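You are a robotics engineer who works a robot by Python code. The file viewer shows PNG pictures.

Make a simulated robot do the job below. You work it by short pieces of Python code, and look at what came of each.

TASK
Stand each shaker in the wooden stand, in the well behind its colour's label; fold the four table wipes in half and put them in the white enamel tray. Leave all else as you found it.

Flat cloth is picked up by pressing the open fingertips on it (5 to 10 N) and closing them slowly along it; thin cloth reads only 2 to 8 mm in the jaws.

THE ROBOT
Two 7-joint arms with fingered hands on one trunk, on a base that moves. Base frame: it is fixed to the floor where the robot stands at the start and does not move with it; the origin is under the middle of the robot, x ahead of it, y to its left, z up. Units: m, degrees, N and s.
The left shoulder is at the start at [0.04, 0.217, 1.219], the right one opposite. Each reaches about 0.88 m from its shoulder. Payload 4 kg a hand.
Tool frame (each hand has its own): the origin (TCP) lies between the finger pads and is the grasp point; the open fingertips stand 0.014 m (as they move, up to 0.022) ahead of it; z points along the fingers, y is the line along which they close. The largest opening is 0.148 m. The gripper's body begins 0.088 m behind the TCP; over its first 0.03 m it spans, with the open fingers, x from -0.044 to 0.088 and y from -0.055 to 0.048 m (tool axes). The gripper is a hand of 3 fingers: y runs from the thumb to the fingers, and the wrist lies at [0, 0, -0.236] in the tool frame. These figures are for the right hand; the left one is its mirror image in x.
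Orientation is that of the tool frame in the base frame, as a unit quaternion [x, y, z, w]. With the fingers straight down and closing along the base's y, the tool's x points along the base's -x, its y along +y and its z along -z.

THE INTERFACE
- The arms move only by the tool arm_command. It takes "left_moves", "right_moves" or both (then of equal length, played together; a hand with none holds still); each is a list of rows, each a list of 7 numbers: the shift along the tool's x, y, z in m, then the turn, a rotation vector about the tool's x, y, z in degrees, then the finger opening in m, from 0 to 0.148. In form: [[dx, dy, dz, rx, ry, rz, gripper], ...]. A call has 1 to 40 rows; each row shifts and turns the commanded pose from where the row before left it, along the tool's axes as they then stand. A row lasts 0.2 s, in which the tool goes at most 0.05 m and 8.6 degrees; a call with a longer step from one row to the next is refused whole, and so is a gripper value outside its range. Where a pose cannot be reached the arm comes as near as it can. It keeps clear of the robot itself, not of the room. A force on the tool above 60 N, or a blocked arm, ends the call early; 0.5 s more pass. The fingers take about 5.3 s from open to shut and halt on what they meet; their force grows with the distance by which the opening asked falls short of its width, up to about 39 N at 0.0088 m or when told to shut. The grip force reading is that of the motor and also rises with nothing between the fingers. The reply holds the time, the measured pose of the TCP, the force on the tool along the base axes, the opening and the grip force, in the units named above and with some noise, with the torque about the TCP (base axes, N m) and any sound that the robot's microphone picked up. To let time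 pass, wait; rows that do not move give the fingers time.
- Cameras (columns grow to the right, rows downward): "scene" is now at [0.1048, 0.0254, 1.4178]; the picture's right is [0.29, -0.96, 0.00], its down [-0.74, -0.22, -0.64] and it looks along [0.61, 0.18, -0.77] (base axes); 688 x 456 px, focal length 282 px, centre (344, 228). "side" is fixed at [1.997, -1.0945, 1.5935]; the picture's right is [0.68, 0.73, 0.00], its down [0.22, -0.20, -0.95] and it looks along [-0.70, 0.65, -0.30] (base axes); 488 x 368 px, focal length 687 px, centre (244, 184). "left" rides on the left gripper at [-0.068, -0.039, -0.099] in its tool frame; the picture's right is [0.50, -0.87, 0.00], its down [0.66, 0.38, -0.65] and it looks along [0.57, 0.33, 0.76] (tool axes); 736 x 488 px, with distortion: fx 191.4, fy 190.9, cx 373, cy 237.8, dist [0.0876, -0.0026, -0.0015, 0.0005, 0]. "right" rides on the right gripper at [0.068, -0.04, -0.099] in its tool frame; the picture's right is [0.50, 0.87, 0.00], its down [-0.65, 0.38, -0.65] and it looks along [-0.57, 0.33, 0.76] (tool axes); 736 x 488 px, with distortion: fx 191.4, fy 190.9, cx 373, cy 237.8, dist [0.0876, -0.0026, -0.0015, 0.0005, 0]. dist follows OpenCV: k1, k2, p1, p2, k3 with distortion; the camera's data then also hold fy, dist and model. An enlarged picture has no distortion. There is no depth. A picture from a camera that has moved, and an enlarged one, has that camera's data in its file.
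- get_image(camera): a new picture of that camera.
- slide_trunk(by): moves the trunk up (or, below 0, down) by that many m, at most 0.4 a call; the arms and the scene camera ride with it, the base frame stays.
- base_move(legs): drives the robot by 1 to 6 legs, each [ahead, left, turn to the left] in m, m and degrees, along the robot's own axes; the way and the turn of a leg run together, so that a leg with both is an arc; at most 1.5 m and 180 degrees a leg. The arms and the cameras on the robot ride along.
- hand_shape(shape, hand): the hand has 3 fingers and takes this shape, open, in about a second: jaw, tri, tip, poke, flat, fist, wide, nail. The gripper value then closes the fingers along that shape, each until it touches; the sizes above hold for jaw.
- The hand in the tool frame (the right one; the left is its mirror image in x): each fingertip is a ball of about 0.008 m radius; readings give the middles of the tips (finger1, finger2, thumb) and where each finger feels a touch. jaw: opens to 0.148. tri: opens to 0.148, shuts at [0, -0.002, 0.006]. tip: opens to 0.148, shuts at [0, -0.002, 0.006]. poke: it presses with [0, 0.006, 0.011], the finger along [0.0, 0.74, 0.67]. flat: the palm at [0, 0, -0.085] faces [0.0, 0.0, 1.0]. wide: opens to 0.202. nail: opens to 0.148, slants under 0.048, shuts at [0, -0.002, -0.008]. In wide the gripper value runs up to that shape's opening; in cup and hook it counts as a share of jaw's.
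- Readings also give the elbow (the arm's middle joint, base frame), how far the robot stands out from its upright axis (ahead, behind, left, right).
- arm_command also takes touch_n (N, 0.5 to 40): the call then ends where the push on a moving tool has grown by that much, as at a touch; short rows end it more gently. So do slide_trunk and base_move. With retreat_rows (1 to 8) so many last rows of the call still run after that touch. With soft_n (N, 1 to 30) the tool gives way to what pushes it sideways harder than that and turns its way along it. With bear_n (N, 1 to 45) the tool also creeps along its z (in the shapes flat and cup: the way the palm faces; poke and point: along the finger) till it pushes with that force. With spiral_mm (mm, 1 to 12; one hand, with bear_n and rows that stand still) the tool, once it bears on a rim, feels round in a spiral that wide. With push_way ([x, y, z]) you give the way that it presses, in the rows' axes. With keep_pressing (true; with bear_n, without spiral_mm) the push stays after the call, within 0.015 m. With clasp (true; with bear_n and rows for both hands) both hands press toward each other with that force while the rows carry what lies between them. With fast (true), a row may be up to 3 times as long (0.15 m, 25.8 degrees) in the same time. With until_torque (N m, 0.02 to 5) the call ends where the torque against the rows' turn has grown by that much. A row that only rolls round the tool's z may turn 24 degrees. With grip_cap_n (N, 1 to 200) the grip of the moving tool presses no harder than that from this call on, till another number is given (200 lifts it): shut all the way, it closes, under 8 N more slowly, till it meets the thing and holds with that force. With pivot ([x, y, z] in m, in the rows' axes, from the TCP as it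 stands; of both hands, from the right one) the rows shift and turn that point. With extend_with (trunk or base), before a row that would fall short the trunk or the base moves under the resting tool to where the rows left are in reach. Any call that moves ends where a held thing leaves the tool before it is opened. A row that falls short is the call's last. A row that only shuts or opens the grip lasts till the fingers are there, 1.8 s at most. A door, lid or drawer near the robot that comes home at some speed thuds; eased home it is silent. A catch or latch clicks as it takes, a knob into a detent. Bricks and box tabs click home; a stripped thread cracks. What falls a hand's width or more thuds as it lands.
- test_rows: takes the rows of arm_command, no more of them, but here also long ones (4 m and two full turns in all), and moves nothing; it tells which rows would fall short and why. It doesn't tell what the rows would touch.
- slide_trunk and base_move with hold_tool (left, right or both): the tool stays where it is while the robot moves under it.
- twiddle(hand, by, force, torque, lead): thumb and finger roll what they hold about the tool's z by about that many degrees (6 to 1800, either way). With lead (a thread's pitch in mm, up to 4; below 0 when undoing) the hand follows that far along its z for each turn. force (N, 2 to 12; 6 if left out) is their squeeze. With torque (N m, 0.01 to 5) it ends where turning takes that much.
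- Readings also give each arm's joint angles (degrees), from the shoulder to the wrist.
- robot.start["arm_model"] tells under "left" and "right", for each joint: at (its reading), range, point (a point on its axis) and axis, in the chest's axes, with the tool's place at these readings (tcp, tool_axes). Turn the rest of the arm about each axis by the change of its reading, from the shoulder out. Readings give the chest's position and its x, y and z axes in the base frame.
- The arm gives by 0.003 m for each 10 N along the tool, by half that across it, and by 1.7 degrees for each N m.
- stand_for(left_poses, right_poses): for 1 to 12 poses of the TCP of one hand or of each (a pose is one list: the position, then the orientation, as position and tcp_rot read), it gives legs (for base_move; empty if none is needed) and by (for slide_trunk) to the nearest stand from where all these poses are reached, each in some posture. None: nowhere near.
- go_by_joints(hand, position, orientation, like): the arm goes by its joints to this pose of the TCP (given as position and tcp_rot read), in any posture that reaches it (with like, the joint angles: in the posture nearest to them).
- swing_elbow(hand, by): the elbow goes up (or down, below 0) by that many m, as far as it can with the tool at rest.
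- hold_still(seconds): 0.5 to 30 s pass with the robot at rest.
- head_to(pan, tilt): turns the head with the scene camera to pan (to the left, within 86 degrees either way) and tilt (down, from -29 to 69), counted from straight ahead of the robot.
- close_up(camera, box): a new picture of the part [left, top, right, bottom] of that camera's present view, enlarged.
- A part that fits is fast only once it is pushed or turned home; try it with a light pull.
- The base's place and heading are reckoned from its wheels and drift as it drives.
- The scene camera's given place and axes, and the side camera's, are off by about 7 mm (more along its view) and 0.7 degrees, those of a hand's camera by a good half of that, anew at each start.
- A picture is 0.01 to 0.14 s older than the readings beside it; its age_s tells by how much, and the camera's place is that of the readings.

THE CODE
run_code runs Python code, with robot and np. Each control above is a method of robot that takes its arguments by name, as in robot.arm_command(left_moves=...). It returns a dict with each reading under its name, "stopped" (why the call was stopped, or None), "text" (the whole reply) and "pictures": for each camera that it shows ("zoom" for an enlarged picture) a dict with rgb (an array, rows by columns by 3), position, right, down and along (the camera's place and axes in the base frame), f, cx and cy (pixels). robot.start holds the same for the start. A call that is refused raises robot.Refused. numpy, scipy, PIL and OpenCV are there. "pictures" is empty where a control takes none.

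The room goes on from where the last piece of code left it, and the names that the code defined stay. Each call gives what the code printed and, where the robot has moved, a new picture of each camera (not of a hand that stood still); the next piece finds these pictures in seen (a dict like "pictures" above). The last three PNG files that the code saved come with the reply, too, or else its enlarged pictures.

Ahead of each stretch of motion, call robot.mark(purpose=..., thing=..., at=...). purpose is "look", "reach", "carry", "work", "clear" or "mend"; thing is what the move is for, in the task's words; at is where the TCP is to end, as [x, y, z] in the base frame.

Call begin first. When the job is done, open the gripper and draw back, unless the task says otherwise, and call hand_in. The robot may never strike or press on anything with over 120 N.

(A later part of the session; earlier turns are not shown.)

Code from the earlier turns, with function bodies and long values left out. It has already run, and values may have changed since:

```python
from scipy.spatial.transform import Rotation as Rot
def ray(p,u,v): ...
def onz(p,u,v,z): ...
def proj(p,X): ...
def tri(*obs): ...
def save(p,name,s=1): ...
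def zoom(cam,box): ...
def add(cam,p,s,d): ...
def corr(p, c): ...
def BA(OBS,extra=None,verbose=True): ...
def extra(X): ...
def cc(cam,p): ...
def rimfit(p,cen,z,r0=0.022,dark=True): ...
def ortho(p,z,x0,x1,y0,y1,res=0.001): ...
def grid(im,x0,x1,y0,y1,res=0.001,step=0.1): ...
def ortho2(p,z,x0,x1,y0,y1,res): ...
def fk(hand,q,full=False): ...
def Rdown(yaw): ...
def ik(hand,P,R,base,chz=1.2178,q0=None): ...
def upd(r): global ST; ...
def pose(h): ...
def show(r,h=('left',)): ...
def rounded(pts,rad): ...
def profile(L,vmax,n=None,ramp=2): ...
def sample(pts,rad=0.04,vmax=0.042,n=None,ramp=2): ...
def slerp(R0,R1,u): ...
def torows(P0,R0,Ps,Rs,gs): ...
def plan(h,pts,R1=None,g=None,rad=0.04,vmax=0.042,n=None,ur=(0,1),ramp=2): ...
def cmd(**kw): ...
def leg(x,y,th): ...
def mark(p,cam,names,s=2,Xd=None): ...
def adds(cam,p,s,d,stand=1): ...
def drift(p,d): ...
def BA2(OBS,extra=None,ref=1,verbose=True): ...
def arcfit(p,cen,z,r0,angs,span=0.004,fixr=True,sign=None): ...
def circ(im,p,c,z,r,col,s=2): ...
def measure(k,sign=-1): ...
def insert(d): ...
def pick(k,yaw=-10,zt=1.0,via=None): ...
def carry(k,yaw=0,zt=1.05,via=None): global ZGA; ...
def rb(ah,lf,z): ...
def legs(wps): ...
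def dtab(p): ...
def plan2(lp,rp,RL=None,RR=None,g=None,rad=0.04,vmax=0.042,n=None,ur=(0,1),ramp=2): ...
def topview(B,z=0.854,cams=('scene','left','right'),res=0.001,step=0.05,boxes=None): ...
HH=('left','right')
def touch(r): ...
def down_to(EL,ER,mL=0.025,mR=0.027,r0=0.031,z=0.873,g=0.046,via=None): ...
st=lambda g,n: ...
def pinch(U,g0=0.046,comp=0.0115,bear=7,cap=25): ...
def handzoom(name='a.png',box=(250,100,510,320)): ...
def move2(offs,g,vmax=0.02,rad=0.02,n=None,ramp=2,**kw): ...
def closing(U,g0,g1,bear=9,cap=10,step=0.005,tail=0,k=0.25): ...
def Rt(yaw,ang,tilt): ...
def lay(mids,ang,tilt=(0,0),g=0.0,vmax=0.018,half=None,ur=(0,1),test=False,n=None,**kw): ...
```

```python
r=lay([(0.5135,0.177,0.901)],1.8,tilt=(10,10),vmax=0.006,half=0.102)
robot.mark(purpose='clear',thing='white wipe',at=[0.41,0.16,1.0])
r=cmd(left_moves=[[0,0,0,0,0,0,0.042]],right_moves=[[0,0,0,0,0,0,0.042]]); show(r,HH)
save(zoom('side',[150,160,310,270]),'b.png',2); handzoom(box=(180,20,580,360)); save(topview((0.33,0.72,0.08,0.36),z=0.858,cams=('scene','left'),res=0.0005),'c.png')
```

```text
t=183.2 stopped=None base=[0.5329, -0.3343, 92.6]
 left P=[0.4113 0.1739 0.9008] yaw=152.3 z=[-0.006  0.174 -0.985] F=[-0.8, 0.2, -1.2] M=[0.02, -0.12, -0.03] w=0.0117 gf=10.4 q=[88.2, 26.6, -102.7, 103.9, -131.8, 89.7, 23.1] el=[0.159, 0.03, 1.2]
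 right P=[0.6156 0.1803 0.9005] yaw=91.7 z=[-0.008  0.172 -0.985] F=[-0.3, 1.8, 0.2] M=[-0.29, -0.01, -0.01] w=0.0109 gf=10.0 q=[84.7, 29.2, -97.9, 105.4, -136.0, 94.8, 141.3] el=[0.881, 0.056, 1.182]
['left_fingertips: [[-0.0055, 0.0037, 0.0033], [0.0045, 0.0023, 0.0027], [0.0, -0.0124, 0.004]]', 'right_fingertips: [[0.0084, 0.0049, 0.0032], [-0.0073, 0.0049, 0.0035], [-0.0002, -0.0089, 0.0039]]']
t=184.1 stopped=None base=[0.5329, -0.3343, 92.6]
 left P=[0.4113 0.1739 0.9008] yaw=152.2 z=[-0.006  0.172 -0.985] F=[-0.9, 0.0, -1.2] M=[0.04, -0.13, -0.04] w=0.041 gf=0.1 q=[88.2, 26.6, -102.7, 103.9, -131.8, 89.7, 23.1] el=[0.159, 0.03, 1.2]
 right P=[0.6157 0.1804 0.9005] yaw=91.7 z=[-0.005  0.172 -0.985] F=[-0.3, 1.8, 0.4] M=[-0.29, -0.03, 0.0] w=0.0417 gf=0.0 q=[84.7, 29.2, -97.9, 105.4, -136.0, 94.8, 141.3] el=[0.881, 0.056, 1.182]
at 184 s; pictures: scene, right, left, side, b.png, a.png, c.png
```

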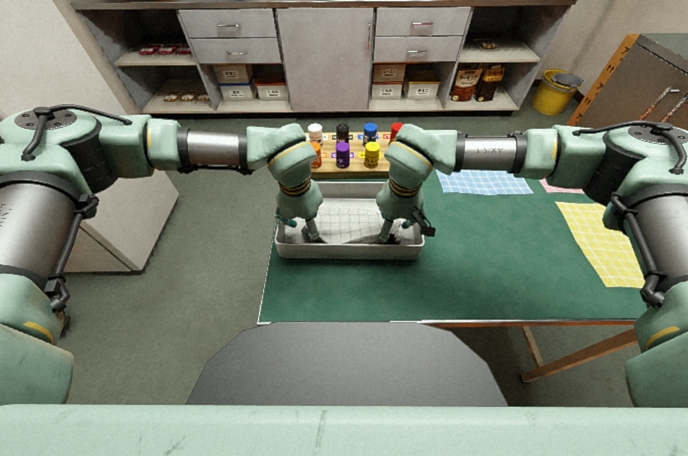

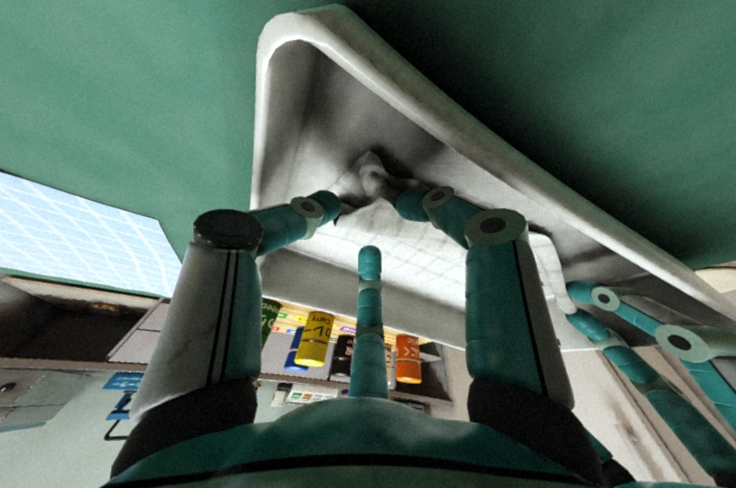

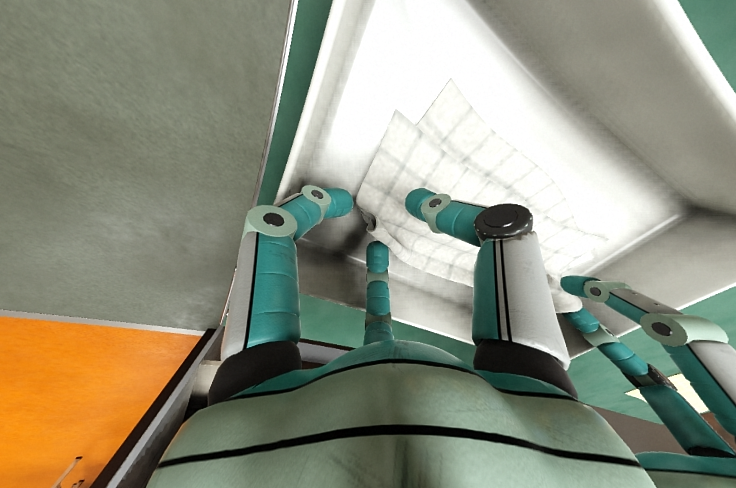

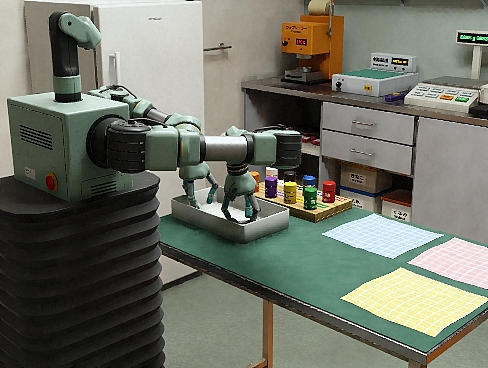

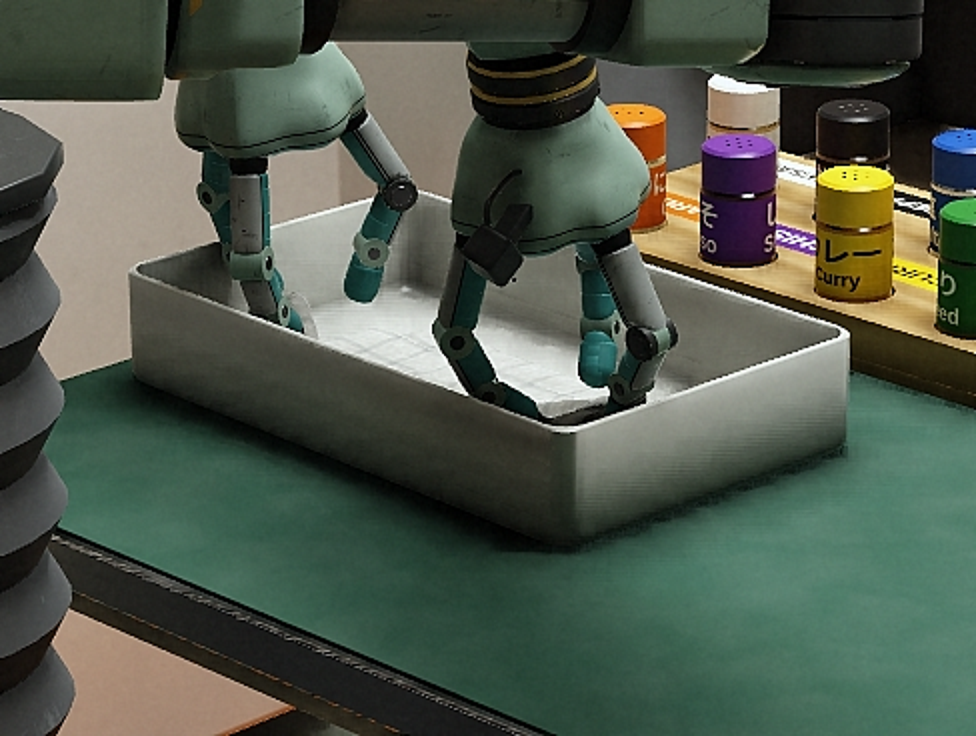

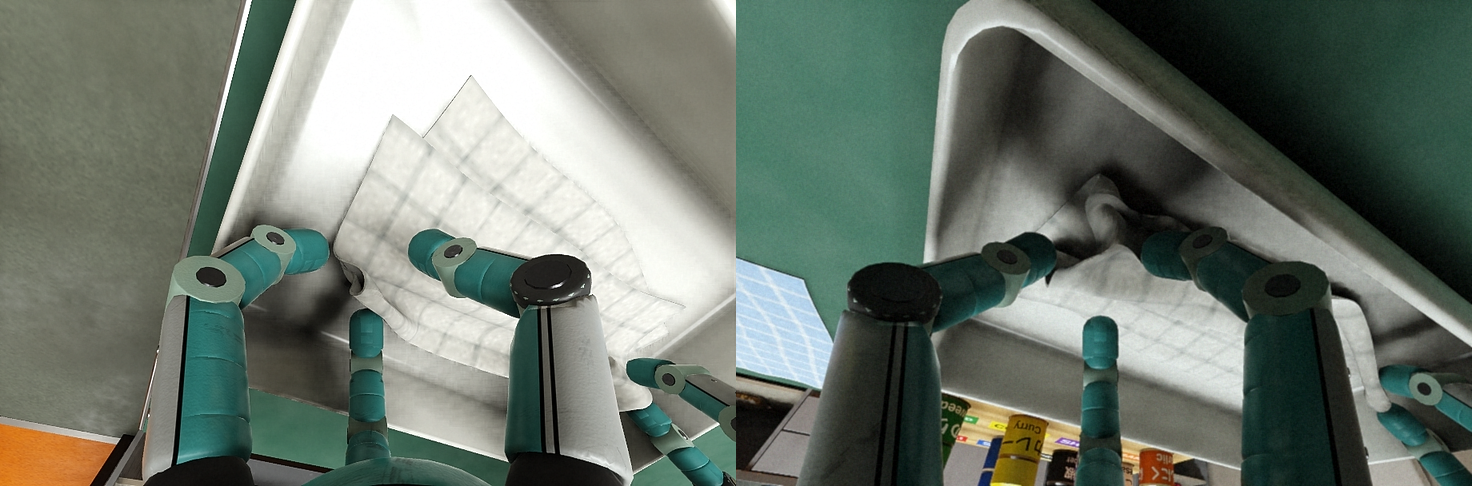

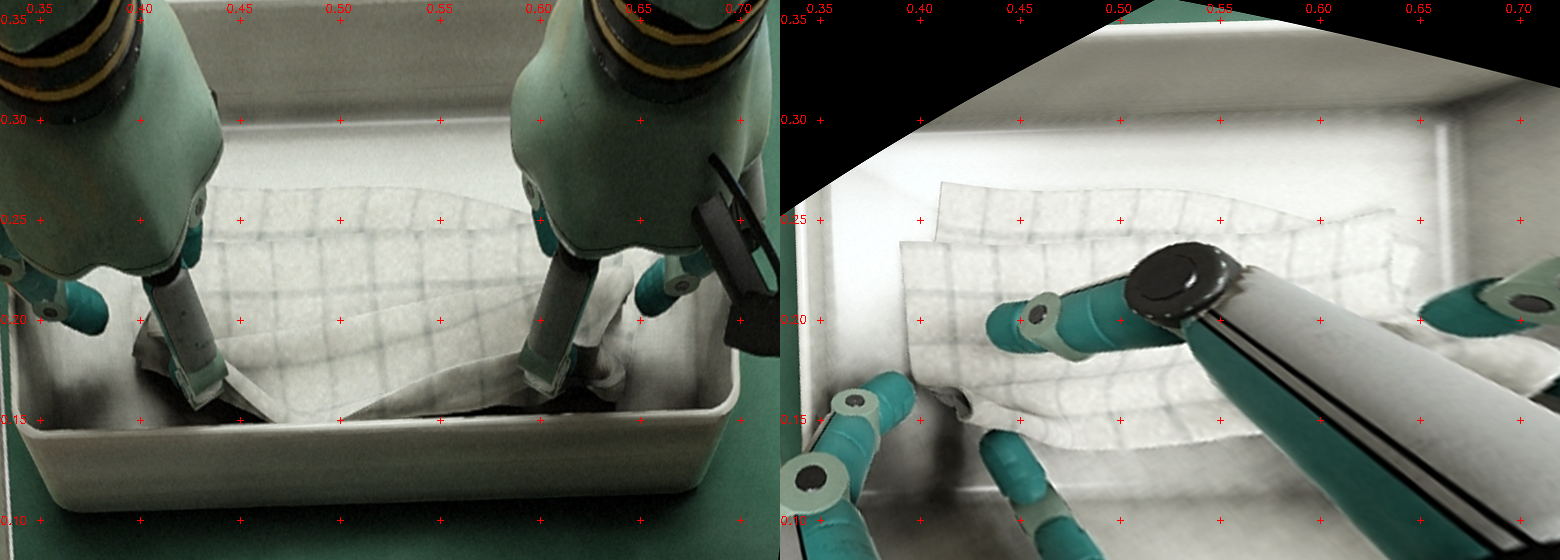

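```python
r=lay([(0.5137,0.160,0.922),(0.5137,0.150,0.95),(0.5137,0.150,1.0)],1.8,tilt=(0,0),g=0.042,vmax=0.02,half=0.102)
save(zoom('side',[150,160,310,270]),'b.png',2); save(zoom('scene',[265,165,435,275]),'a.png',2); save(topview((0.33,0.72,0.08,0.36),z=0.858,cams=('left','right'),res=0.0005),'c.png')
```

```text
t=186.3 stopped=None base=[0.5329, -0.3343, 92.6]
 left P=[0.4114 0.1468 0.9997] yaw=151.9 z=[ 0.003  0.005 -1.   ] F=[-1.1, -0.3, -2.0] M=[0.06, -0.18, -0.02] w=0.0413 gf=0.1 q=[98.6, 27.1, -98.2, 102.8, -115.2, 101.0, 12.8] el=[0.157, 0.026, 1.263]
 right P=[0.6153 0.1532 1.0001] yaw=91.8 z=[-0.     0.003 -1.   ] F=[0.8, 0.7, -0.4] M=[-0.09, 0.12, -0.01] w=0.0421 gf=0.2 q=[95.9, 29.0, -94.2, 104.0, -119.2, 105.8, 132.2] el=[0.88, 0.057, 1.249]
['left_fingertips: [[-0.0257, 0.0143, 0.0062], [0.0252, 0.0147, 0.006], [0.0001, -0.0288, 0.0056]]', 'right_fingertips: [[0.0249, 0.0147, 0.0053], [-0.0249, 0.0146, 0.0055], [-0.0005, -0.0294, 0.0055]]']
at 186 s; pictures: scene, right, left, side, b.png, a.png, c.png
```

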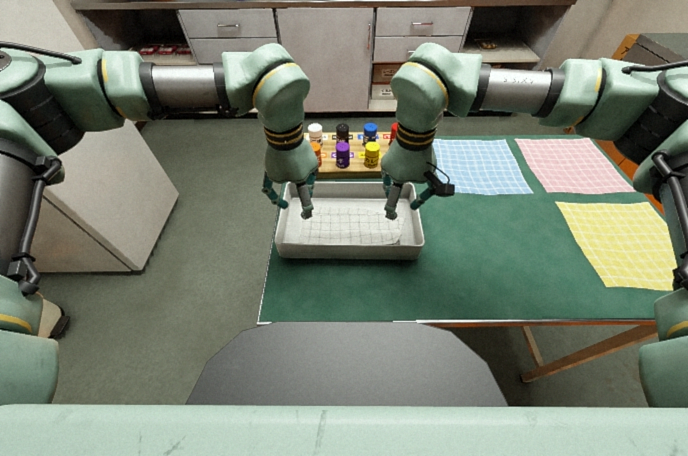

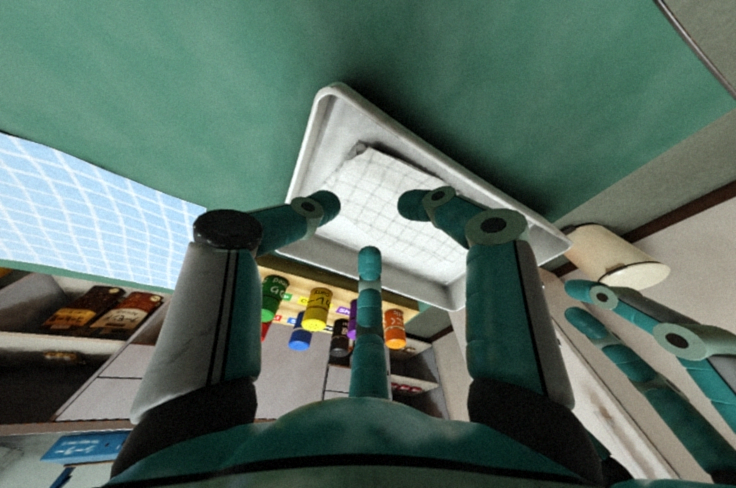

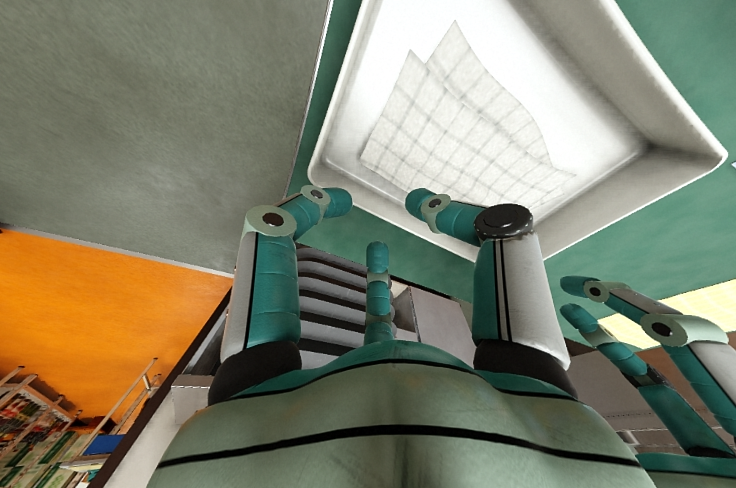

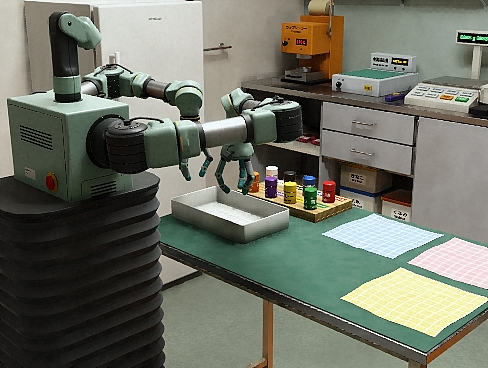

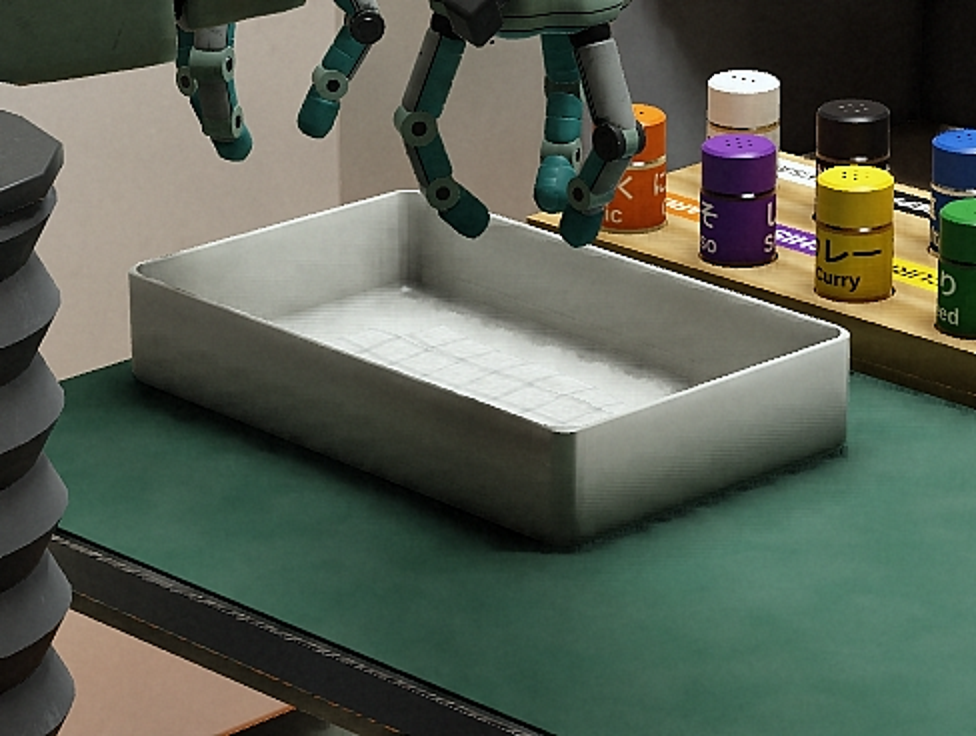

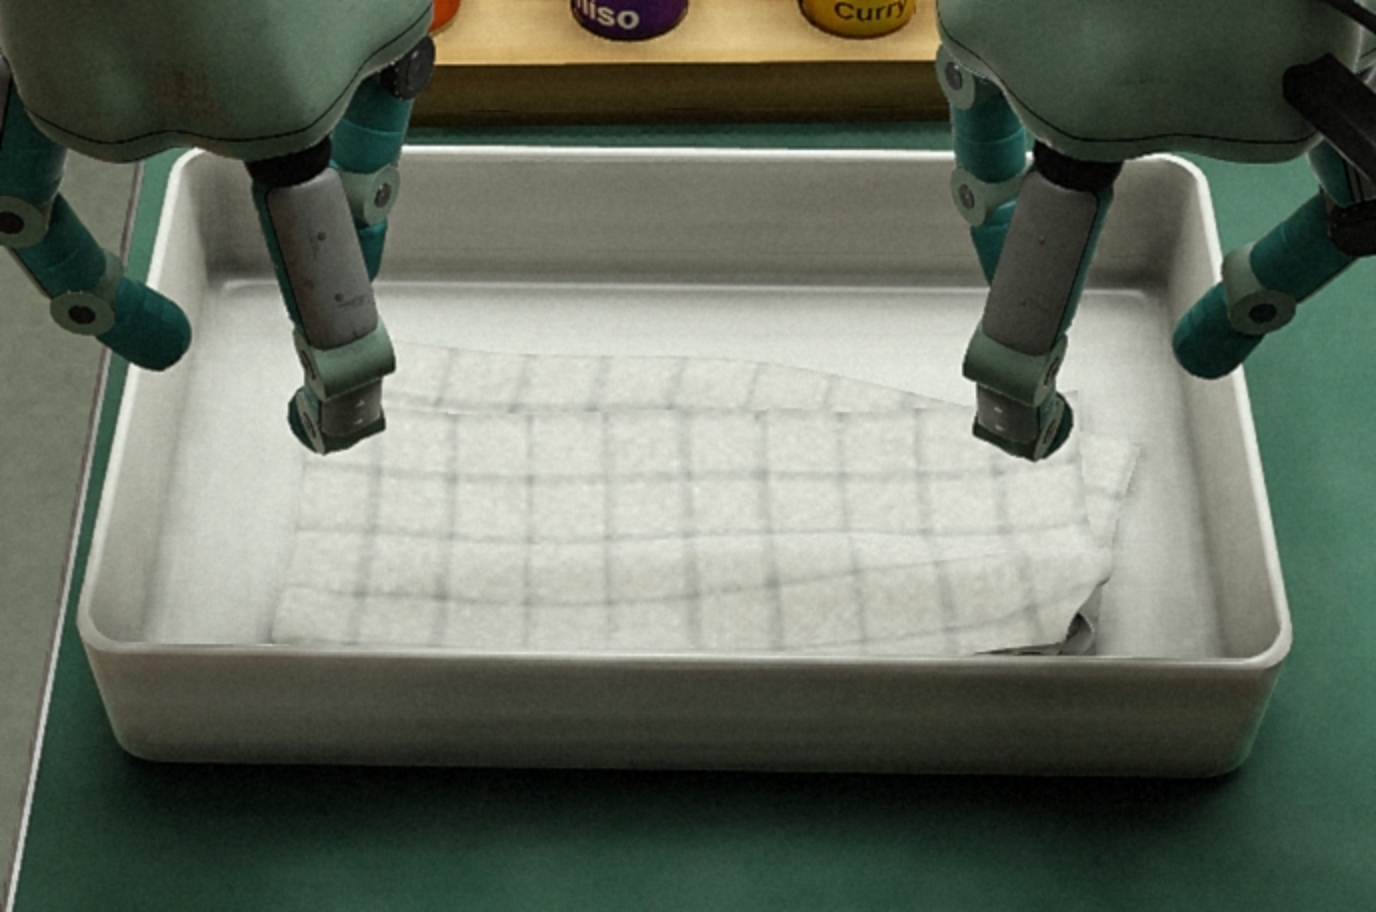

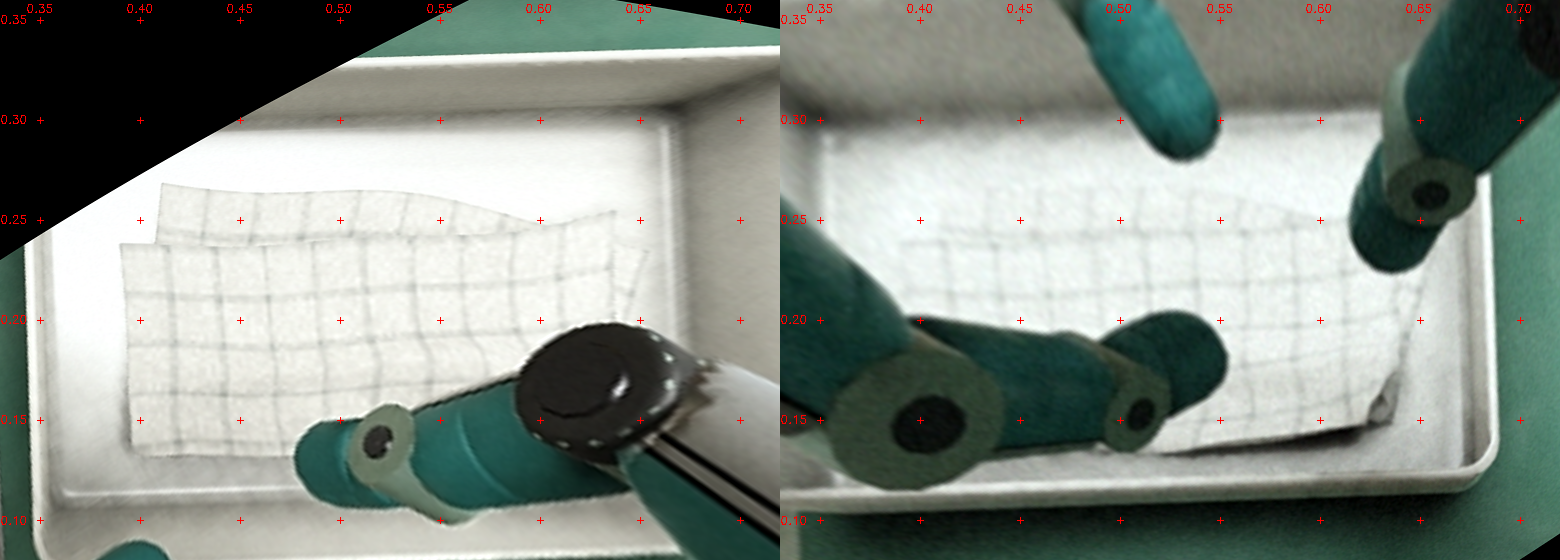

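```python
robot.mark(purpose='work',thing='white wipe',at=[0.402,0.248,0.871])
a=plan('left',[[0.397,0.221,0.94],[0.397,0.221,0.879]],Rdown(91.8),g=0.0,rad=0.04,vmax=0.025,ur=(0,0.7))
r=cmd(left_moves=a,touch_n=None) if False else cmd(left_moves=a); show(r); touch(r)
save(zoom('left',[200,60,560,340]),'a.png',2); save(topview((0.33,0.53,0.1,0.33),z=0.858,cams=('left','right'),res=0.0004),'c.png')
```

```text
t=189.6 stopped=None base=[0.5329, -0.3343, 92.6]
 left P=[0.3974 0.2213 0.8789] yaw=91.6 z=[-0.003 -0.    -1.   ] F=[-0.8, 0.2, -0.2] M=[-0.03, -0.13, 0.02] w=0.0 gf=3.5 q=[89.6, 20.4, -108.6, 80.0, -112.0, 84.9, -56.5] el=[0.195, 0.044, 1.205]
['left_fingertips: [[-0.0057, 0.0019, 0.0069], [0.0059, 0.0034, 0.0064], [0.0006, -0.0083, 0.0074]]', 'right_fingertips: [[0.0249, 0.0147, 0.0053], [-0.0249, 0.0146, 0.0055], [-0.0005, -0.0294, 0.0055]]']
at 190 s; pictures: scene, left, side, a.png, c.png
```

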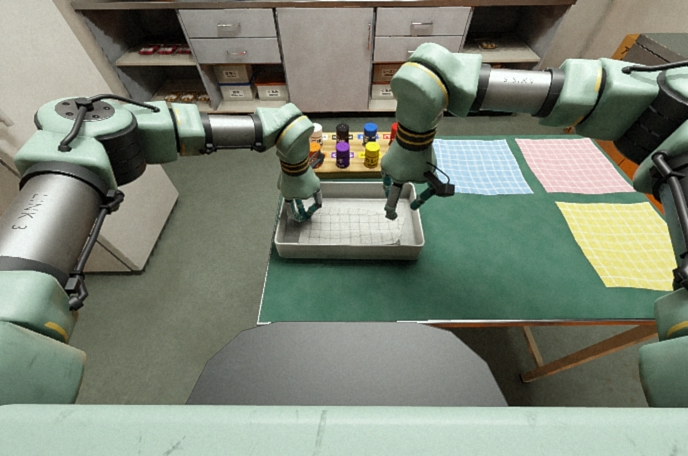

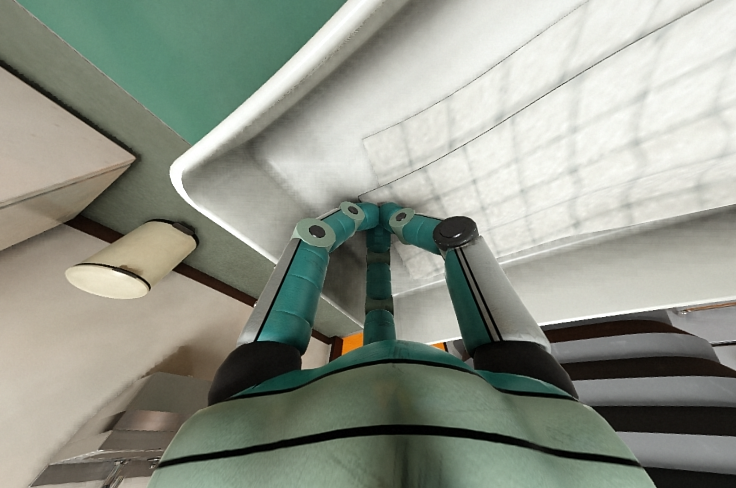

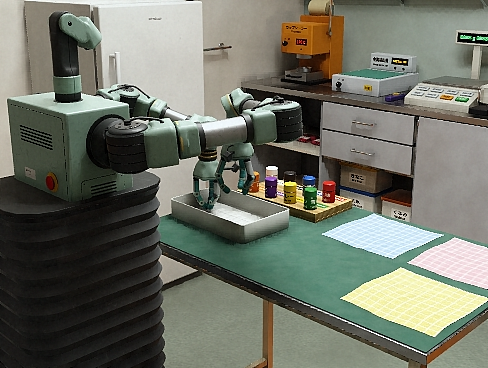

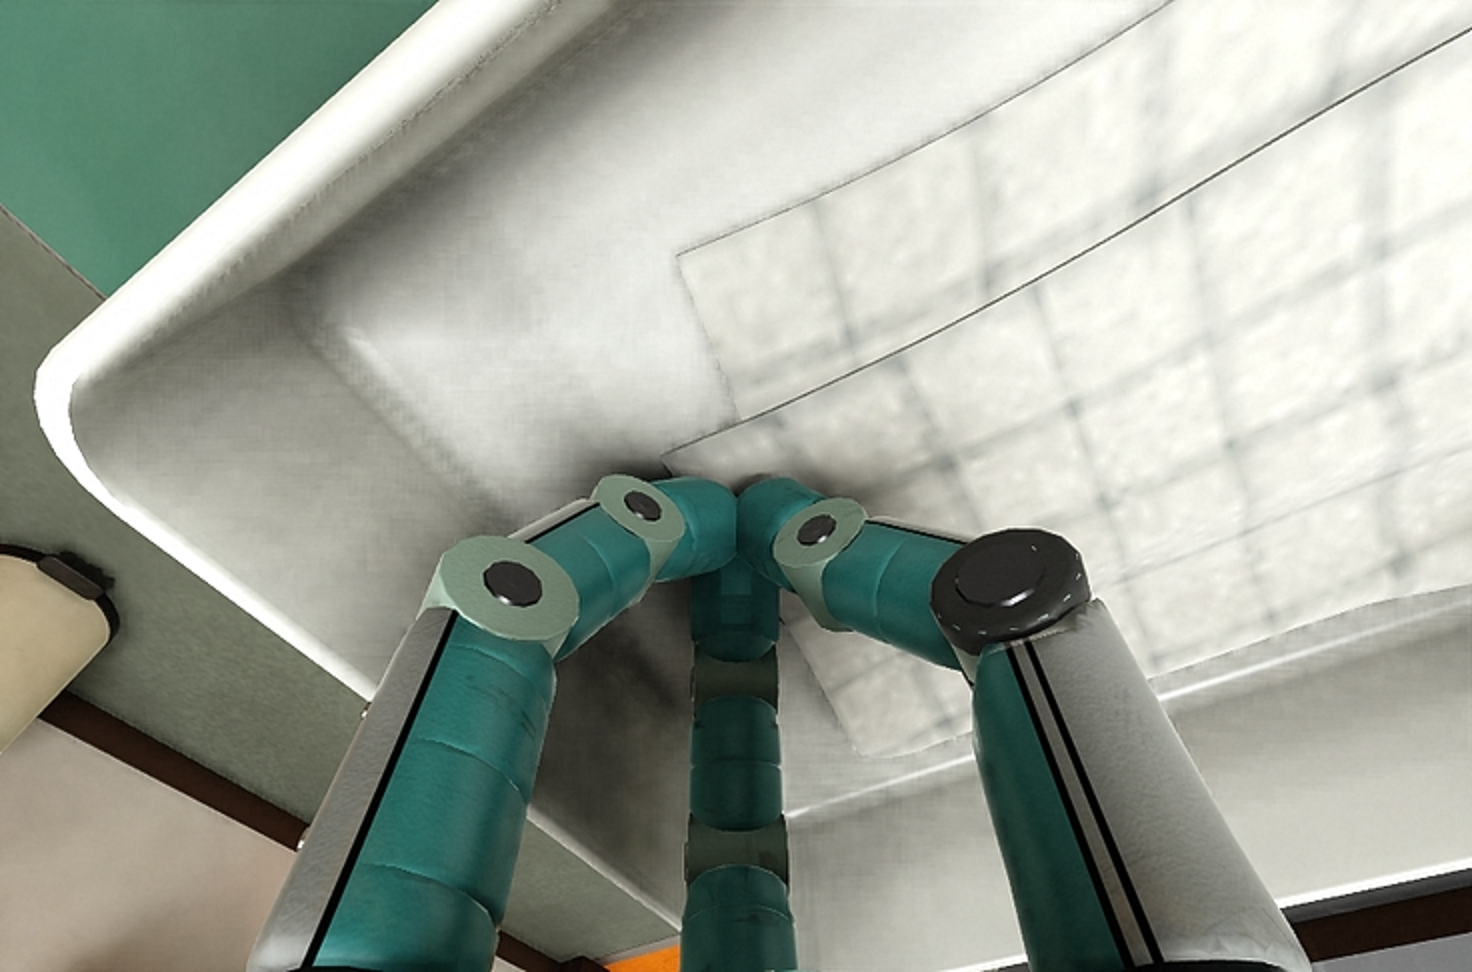

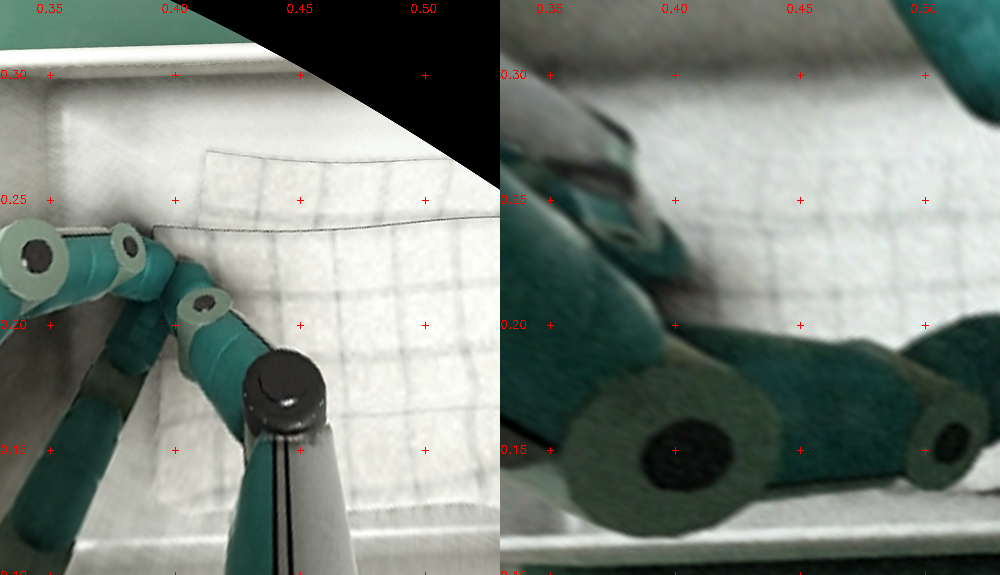

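```python
P0,R0=pose('left'); d=R0.T@np.array([0.004,0.024,0])/8
rows=st(0.0,5)+[[float(d[0]),float(d[1]),0,0,0,0,0.0]]*8
r=cmd(left_moves=rows,bear_n=3); show(r); touch(r)
save(zoom('left',[200,60,560,340]),'a.png',2); save(topview((0.33,0.72,0.08,0.36),z=0.858,cams=('scene','left'),res=0.0005),'c.png')
```

```text
t=192.6 stopped=None base=[0.5329, -0.3343, 92.6]
 left P=[0.4018 0.2445 0.8732] yaw=91.5 z=[-0.004  0.001 -1.   ] F=[-0.7, -0.6, 2.8] M=[-0.01, -0.08, 0.0] w=0.0 gf=10.0 q=[88.4, 17.1, -108.5, 71.6, -110.3, 84.9, -61.7] el=[0.215, 0.05, 1.198]
['left_fingertips: [[-0.0052, 0.0028, 0.0062], [0.0059, 0.0029, 0.0063], [0.0, -0.007, 0.0058]]', 'right_fingertips: [[0.0249, 0.0147, 0.0053], [-0.0249, 0.0146, 0.0055], [-0.0005, -0.0294, 0.0055]]']
at 193 s; pictures: scene, left, side, a.png, c.png
```

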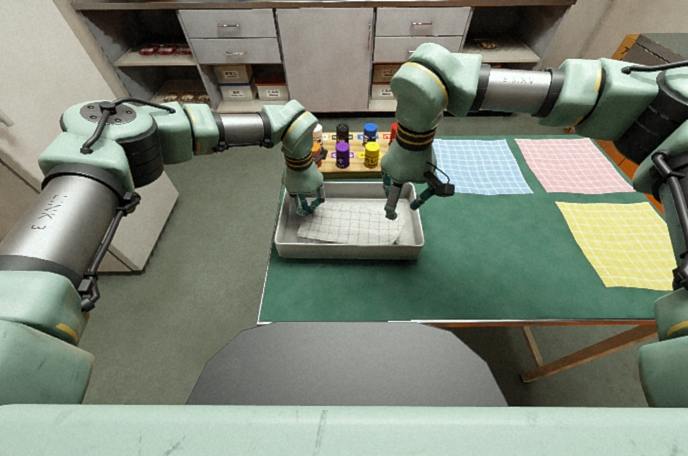

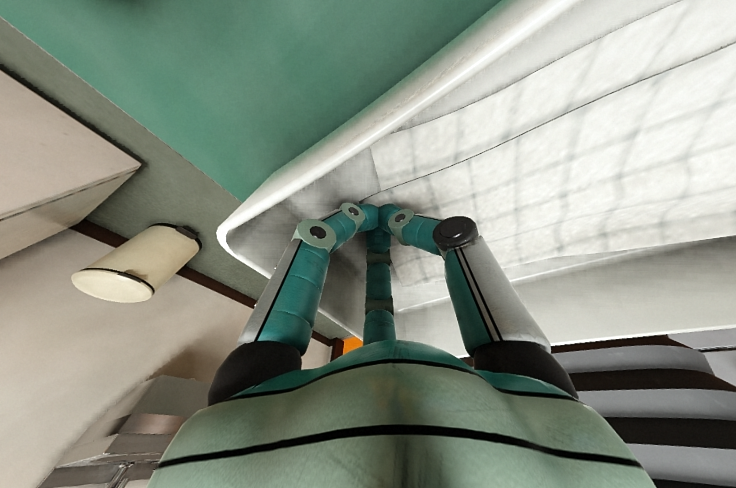

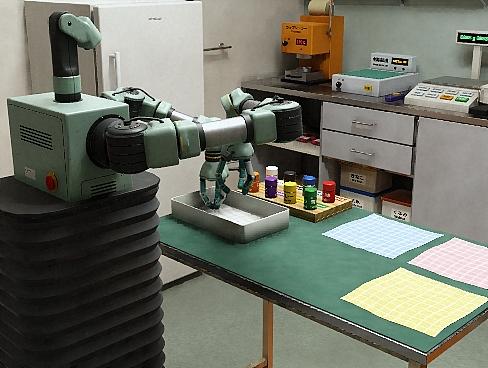

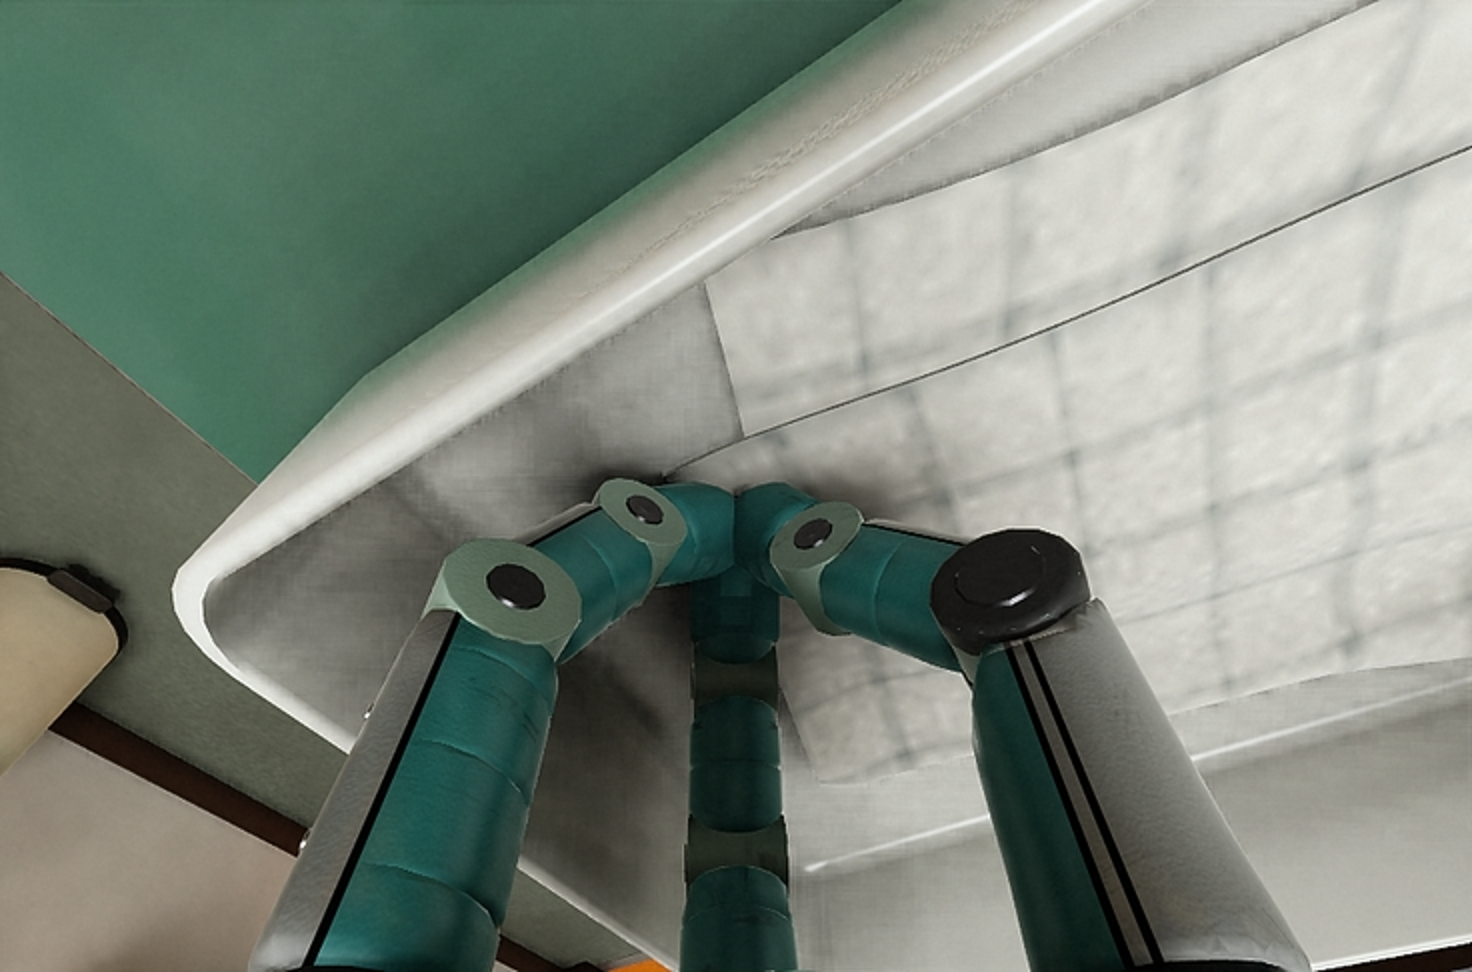

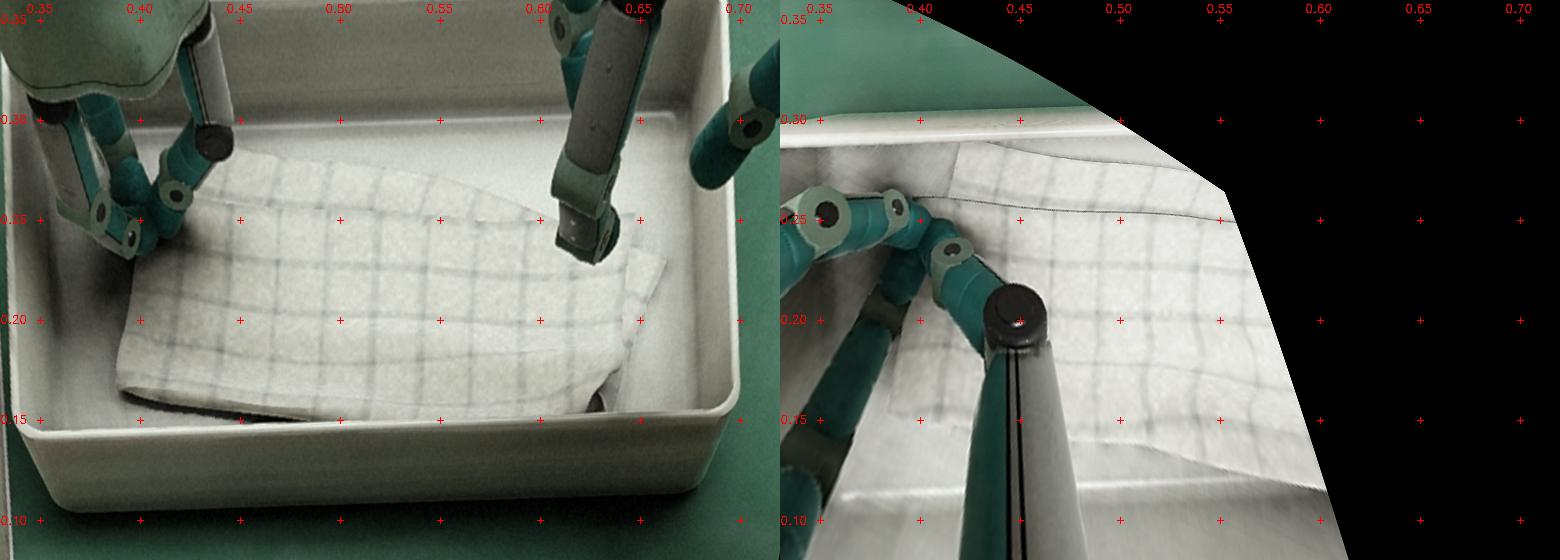

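```python
robot.mark(purpose='mend',thing='white wipe',at=[0.408,0.264,0.876])
Rl=Rt(90,1.6,28)
a=plan('left',[[0.4025,0.2445,0.883],[0.406,0.245,0.883],[0.406,0.245,0.880]],Rl,g=0.0,rad=0.003,ur=(0.3,1))
r=cmd(left_moves=a); show(r)
P0,R0=pose('left'); d=R0.T@np.array([0.002,0.019,0])/7; pw=R0.T@np.array([0,0,-1.])
rows=st(0.0,4)+[[*map(float,d),0,0,0,0.0]]*7
try:
    r=cmd(left_moves=rows,bear_n=2.5,push_way=[float(v) for v in pw])
except robot.Refused as e: print('refused',e)
show(r); touch(r)
save(zoom('left',[200,60,560,340]),'a.png',2); save(topview((0.33,0.72,0.08,0.36),z=0.858,cams=('scene','left'),res=0.0005),'c.png')
```

```text
t=194.7 stopped=None base=[0.5329, -0.3343, 92.6]
 left P=[0.4058 0.2458 0.8783] yaw=91.8 z=[-0.014  0.465 -0.885] F=[-0.7, -0.5, -1.0] M=[0.16, -0.09, -0.08] w=0.0 gf=3.1 q=[88.9, 24.4, -112.6, 100.6, -147.3, 75.5, -21.8] el=[0.17, 0.035, 1.199]
t=197.3 stopped=None base=[0.5329, -0.3343, 92.6]
 left P=[0.4079 0.2642 0.874 ] yaw=91.9 z=[-0.015  0.465 -0.885] F=[-1.1, -1.8, 3.1] M=[0.26, -0.14, -0.09] w=0.0 gf=10.6 q=[87.9, 23.1, -111.8, 95.5, -145.1, 73.3, -24.5] el=[0.179, 0.0381, 1.193]
['left_fingertips: [[-0.0041, 0.0027, 0.0067], [0.0056, 0.0017, 0.0055], [0.0002, -0.008, 0.0055]]', 'right_fingertips: [[0.0249, 0.0147, 0.0053], [-0.0249, 0.0146, 0.0055], [-0.0005, -0.0294, 0.0055]]']
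at 197 s; pictures: scene, left, side, a.png, c.png
```

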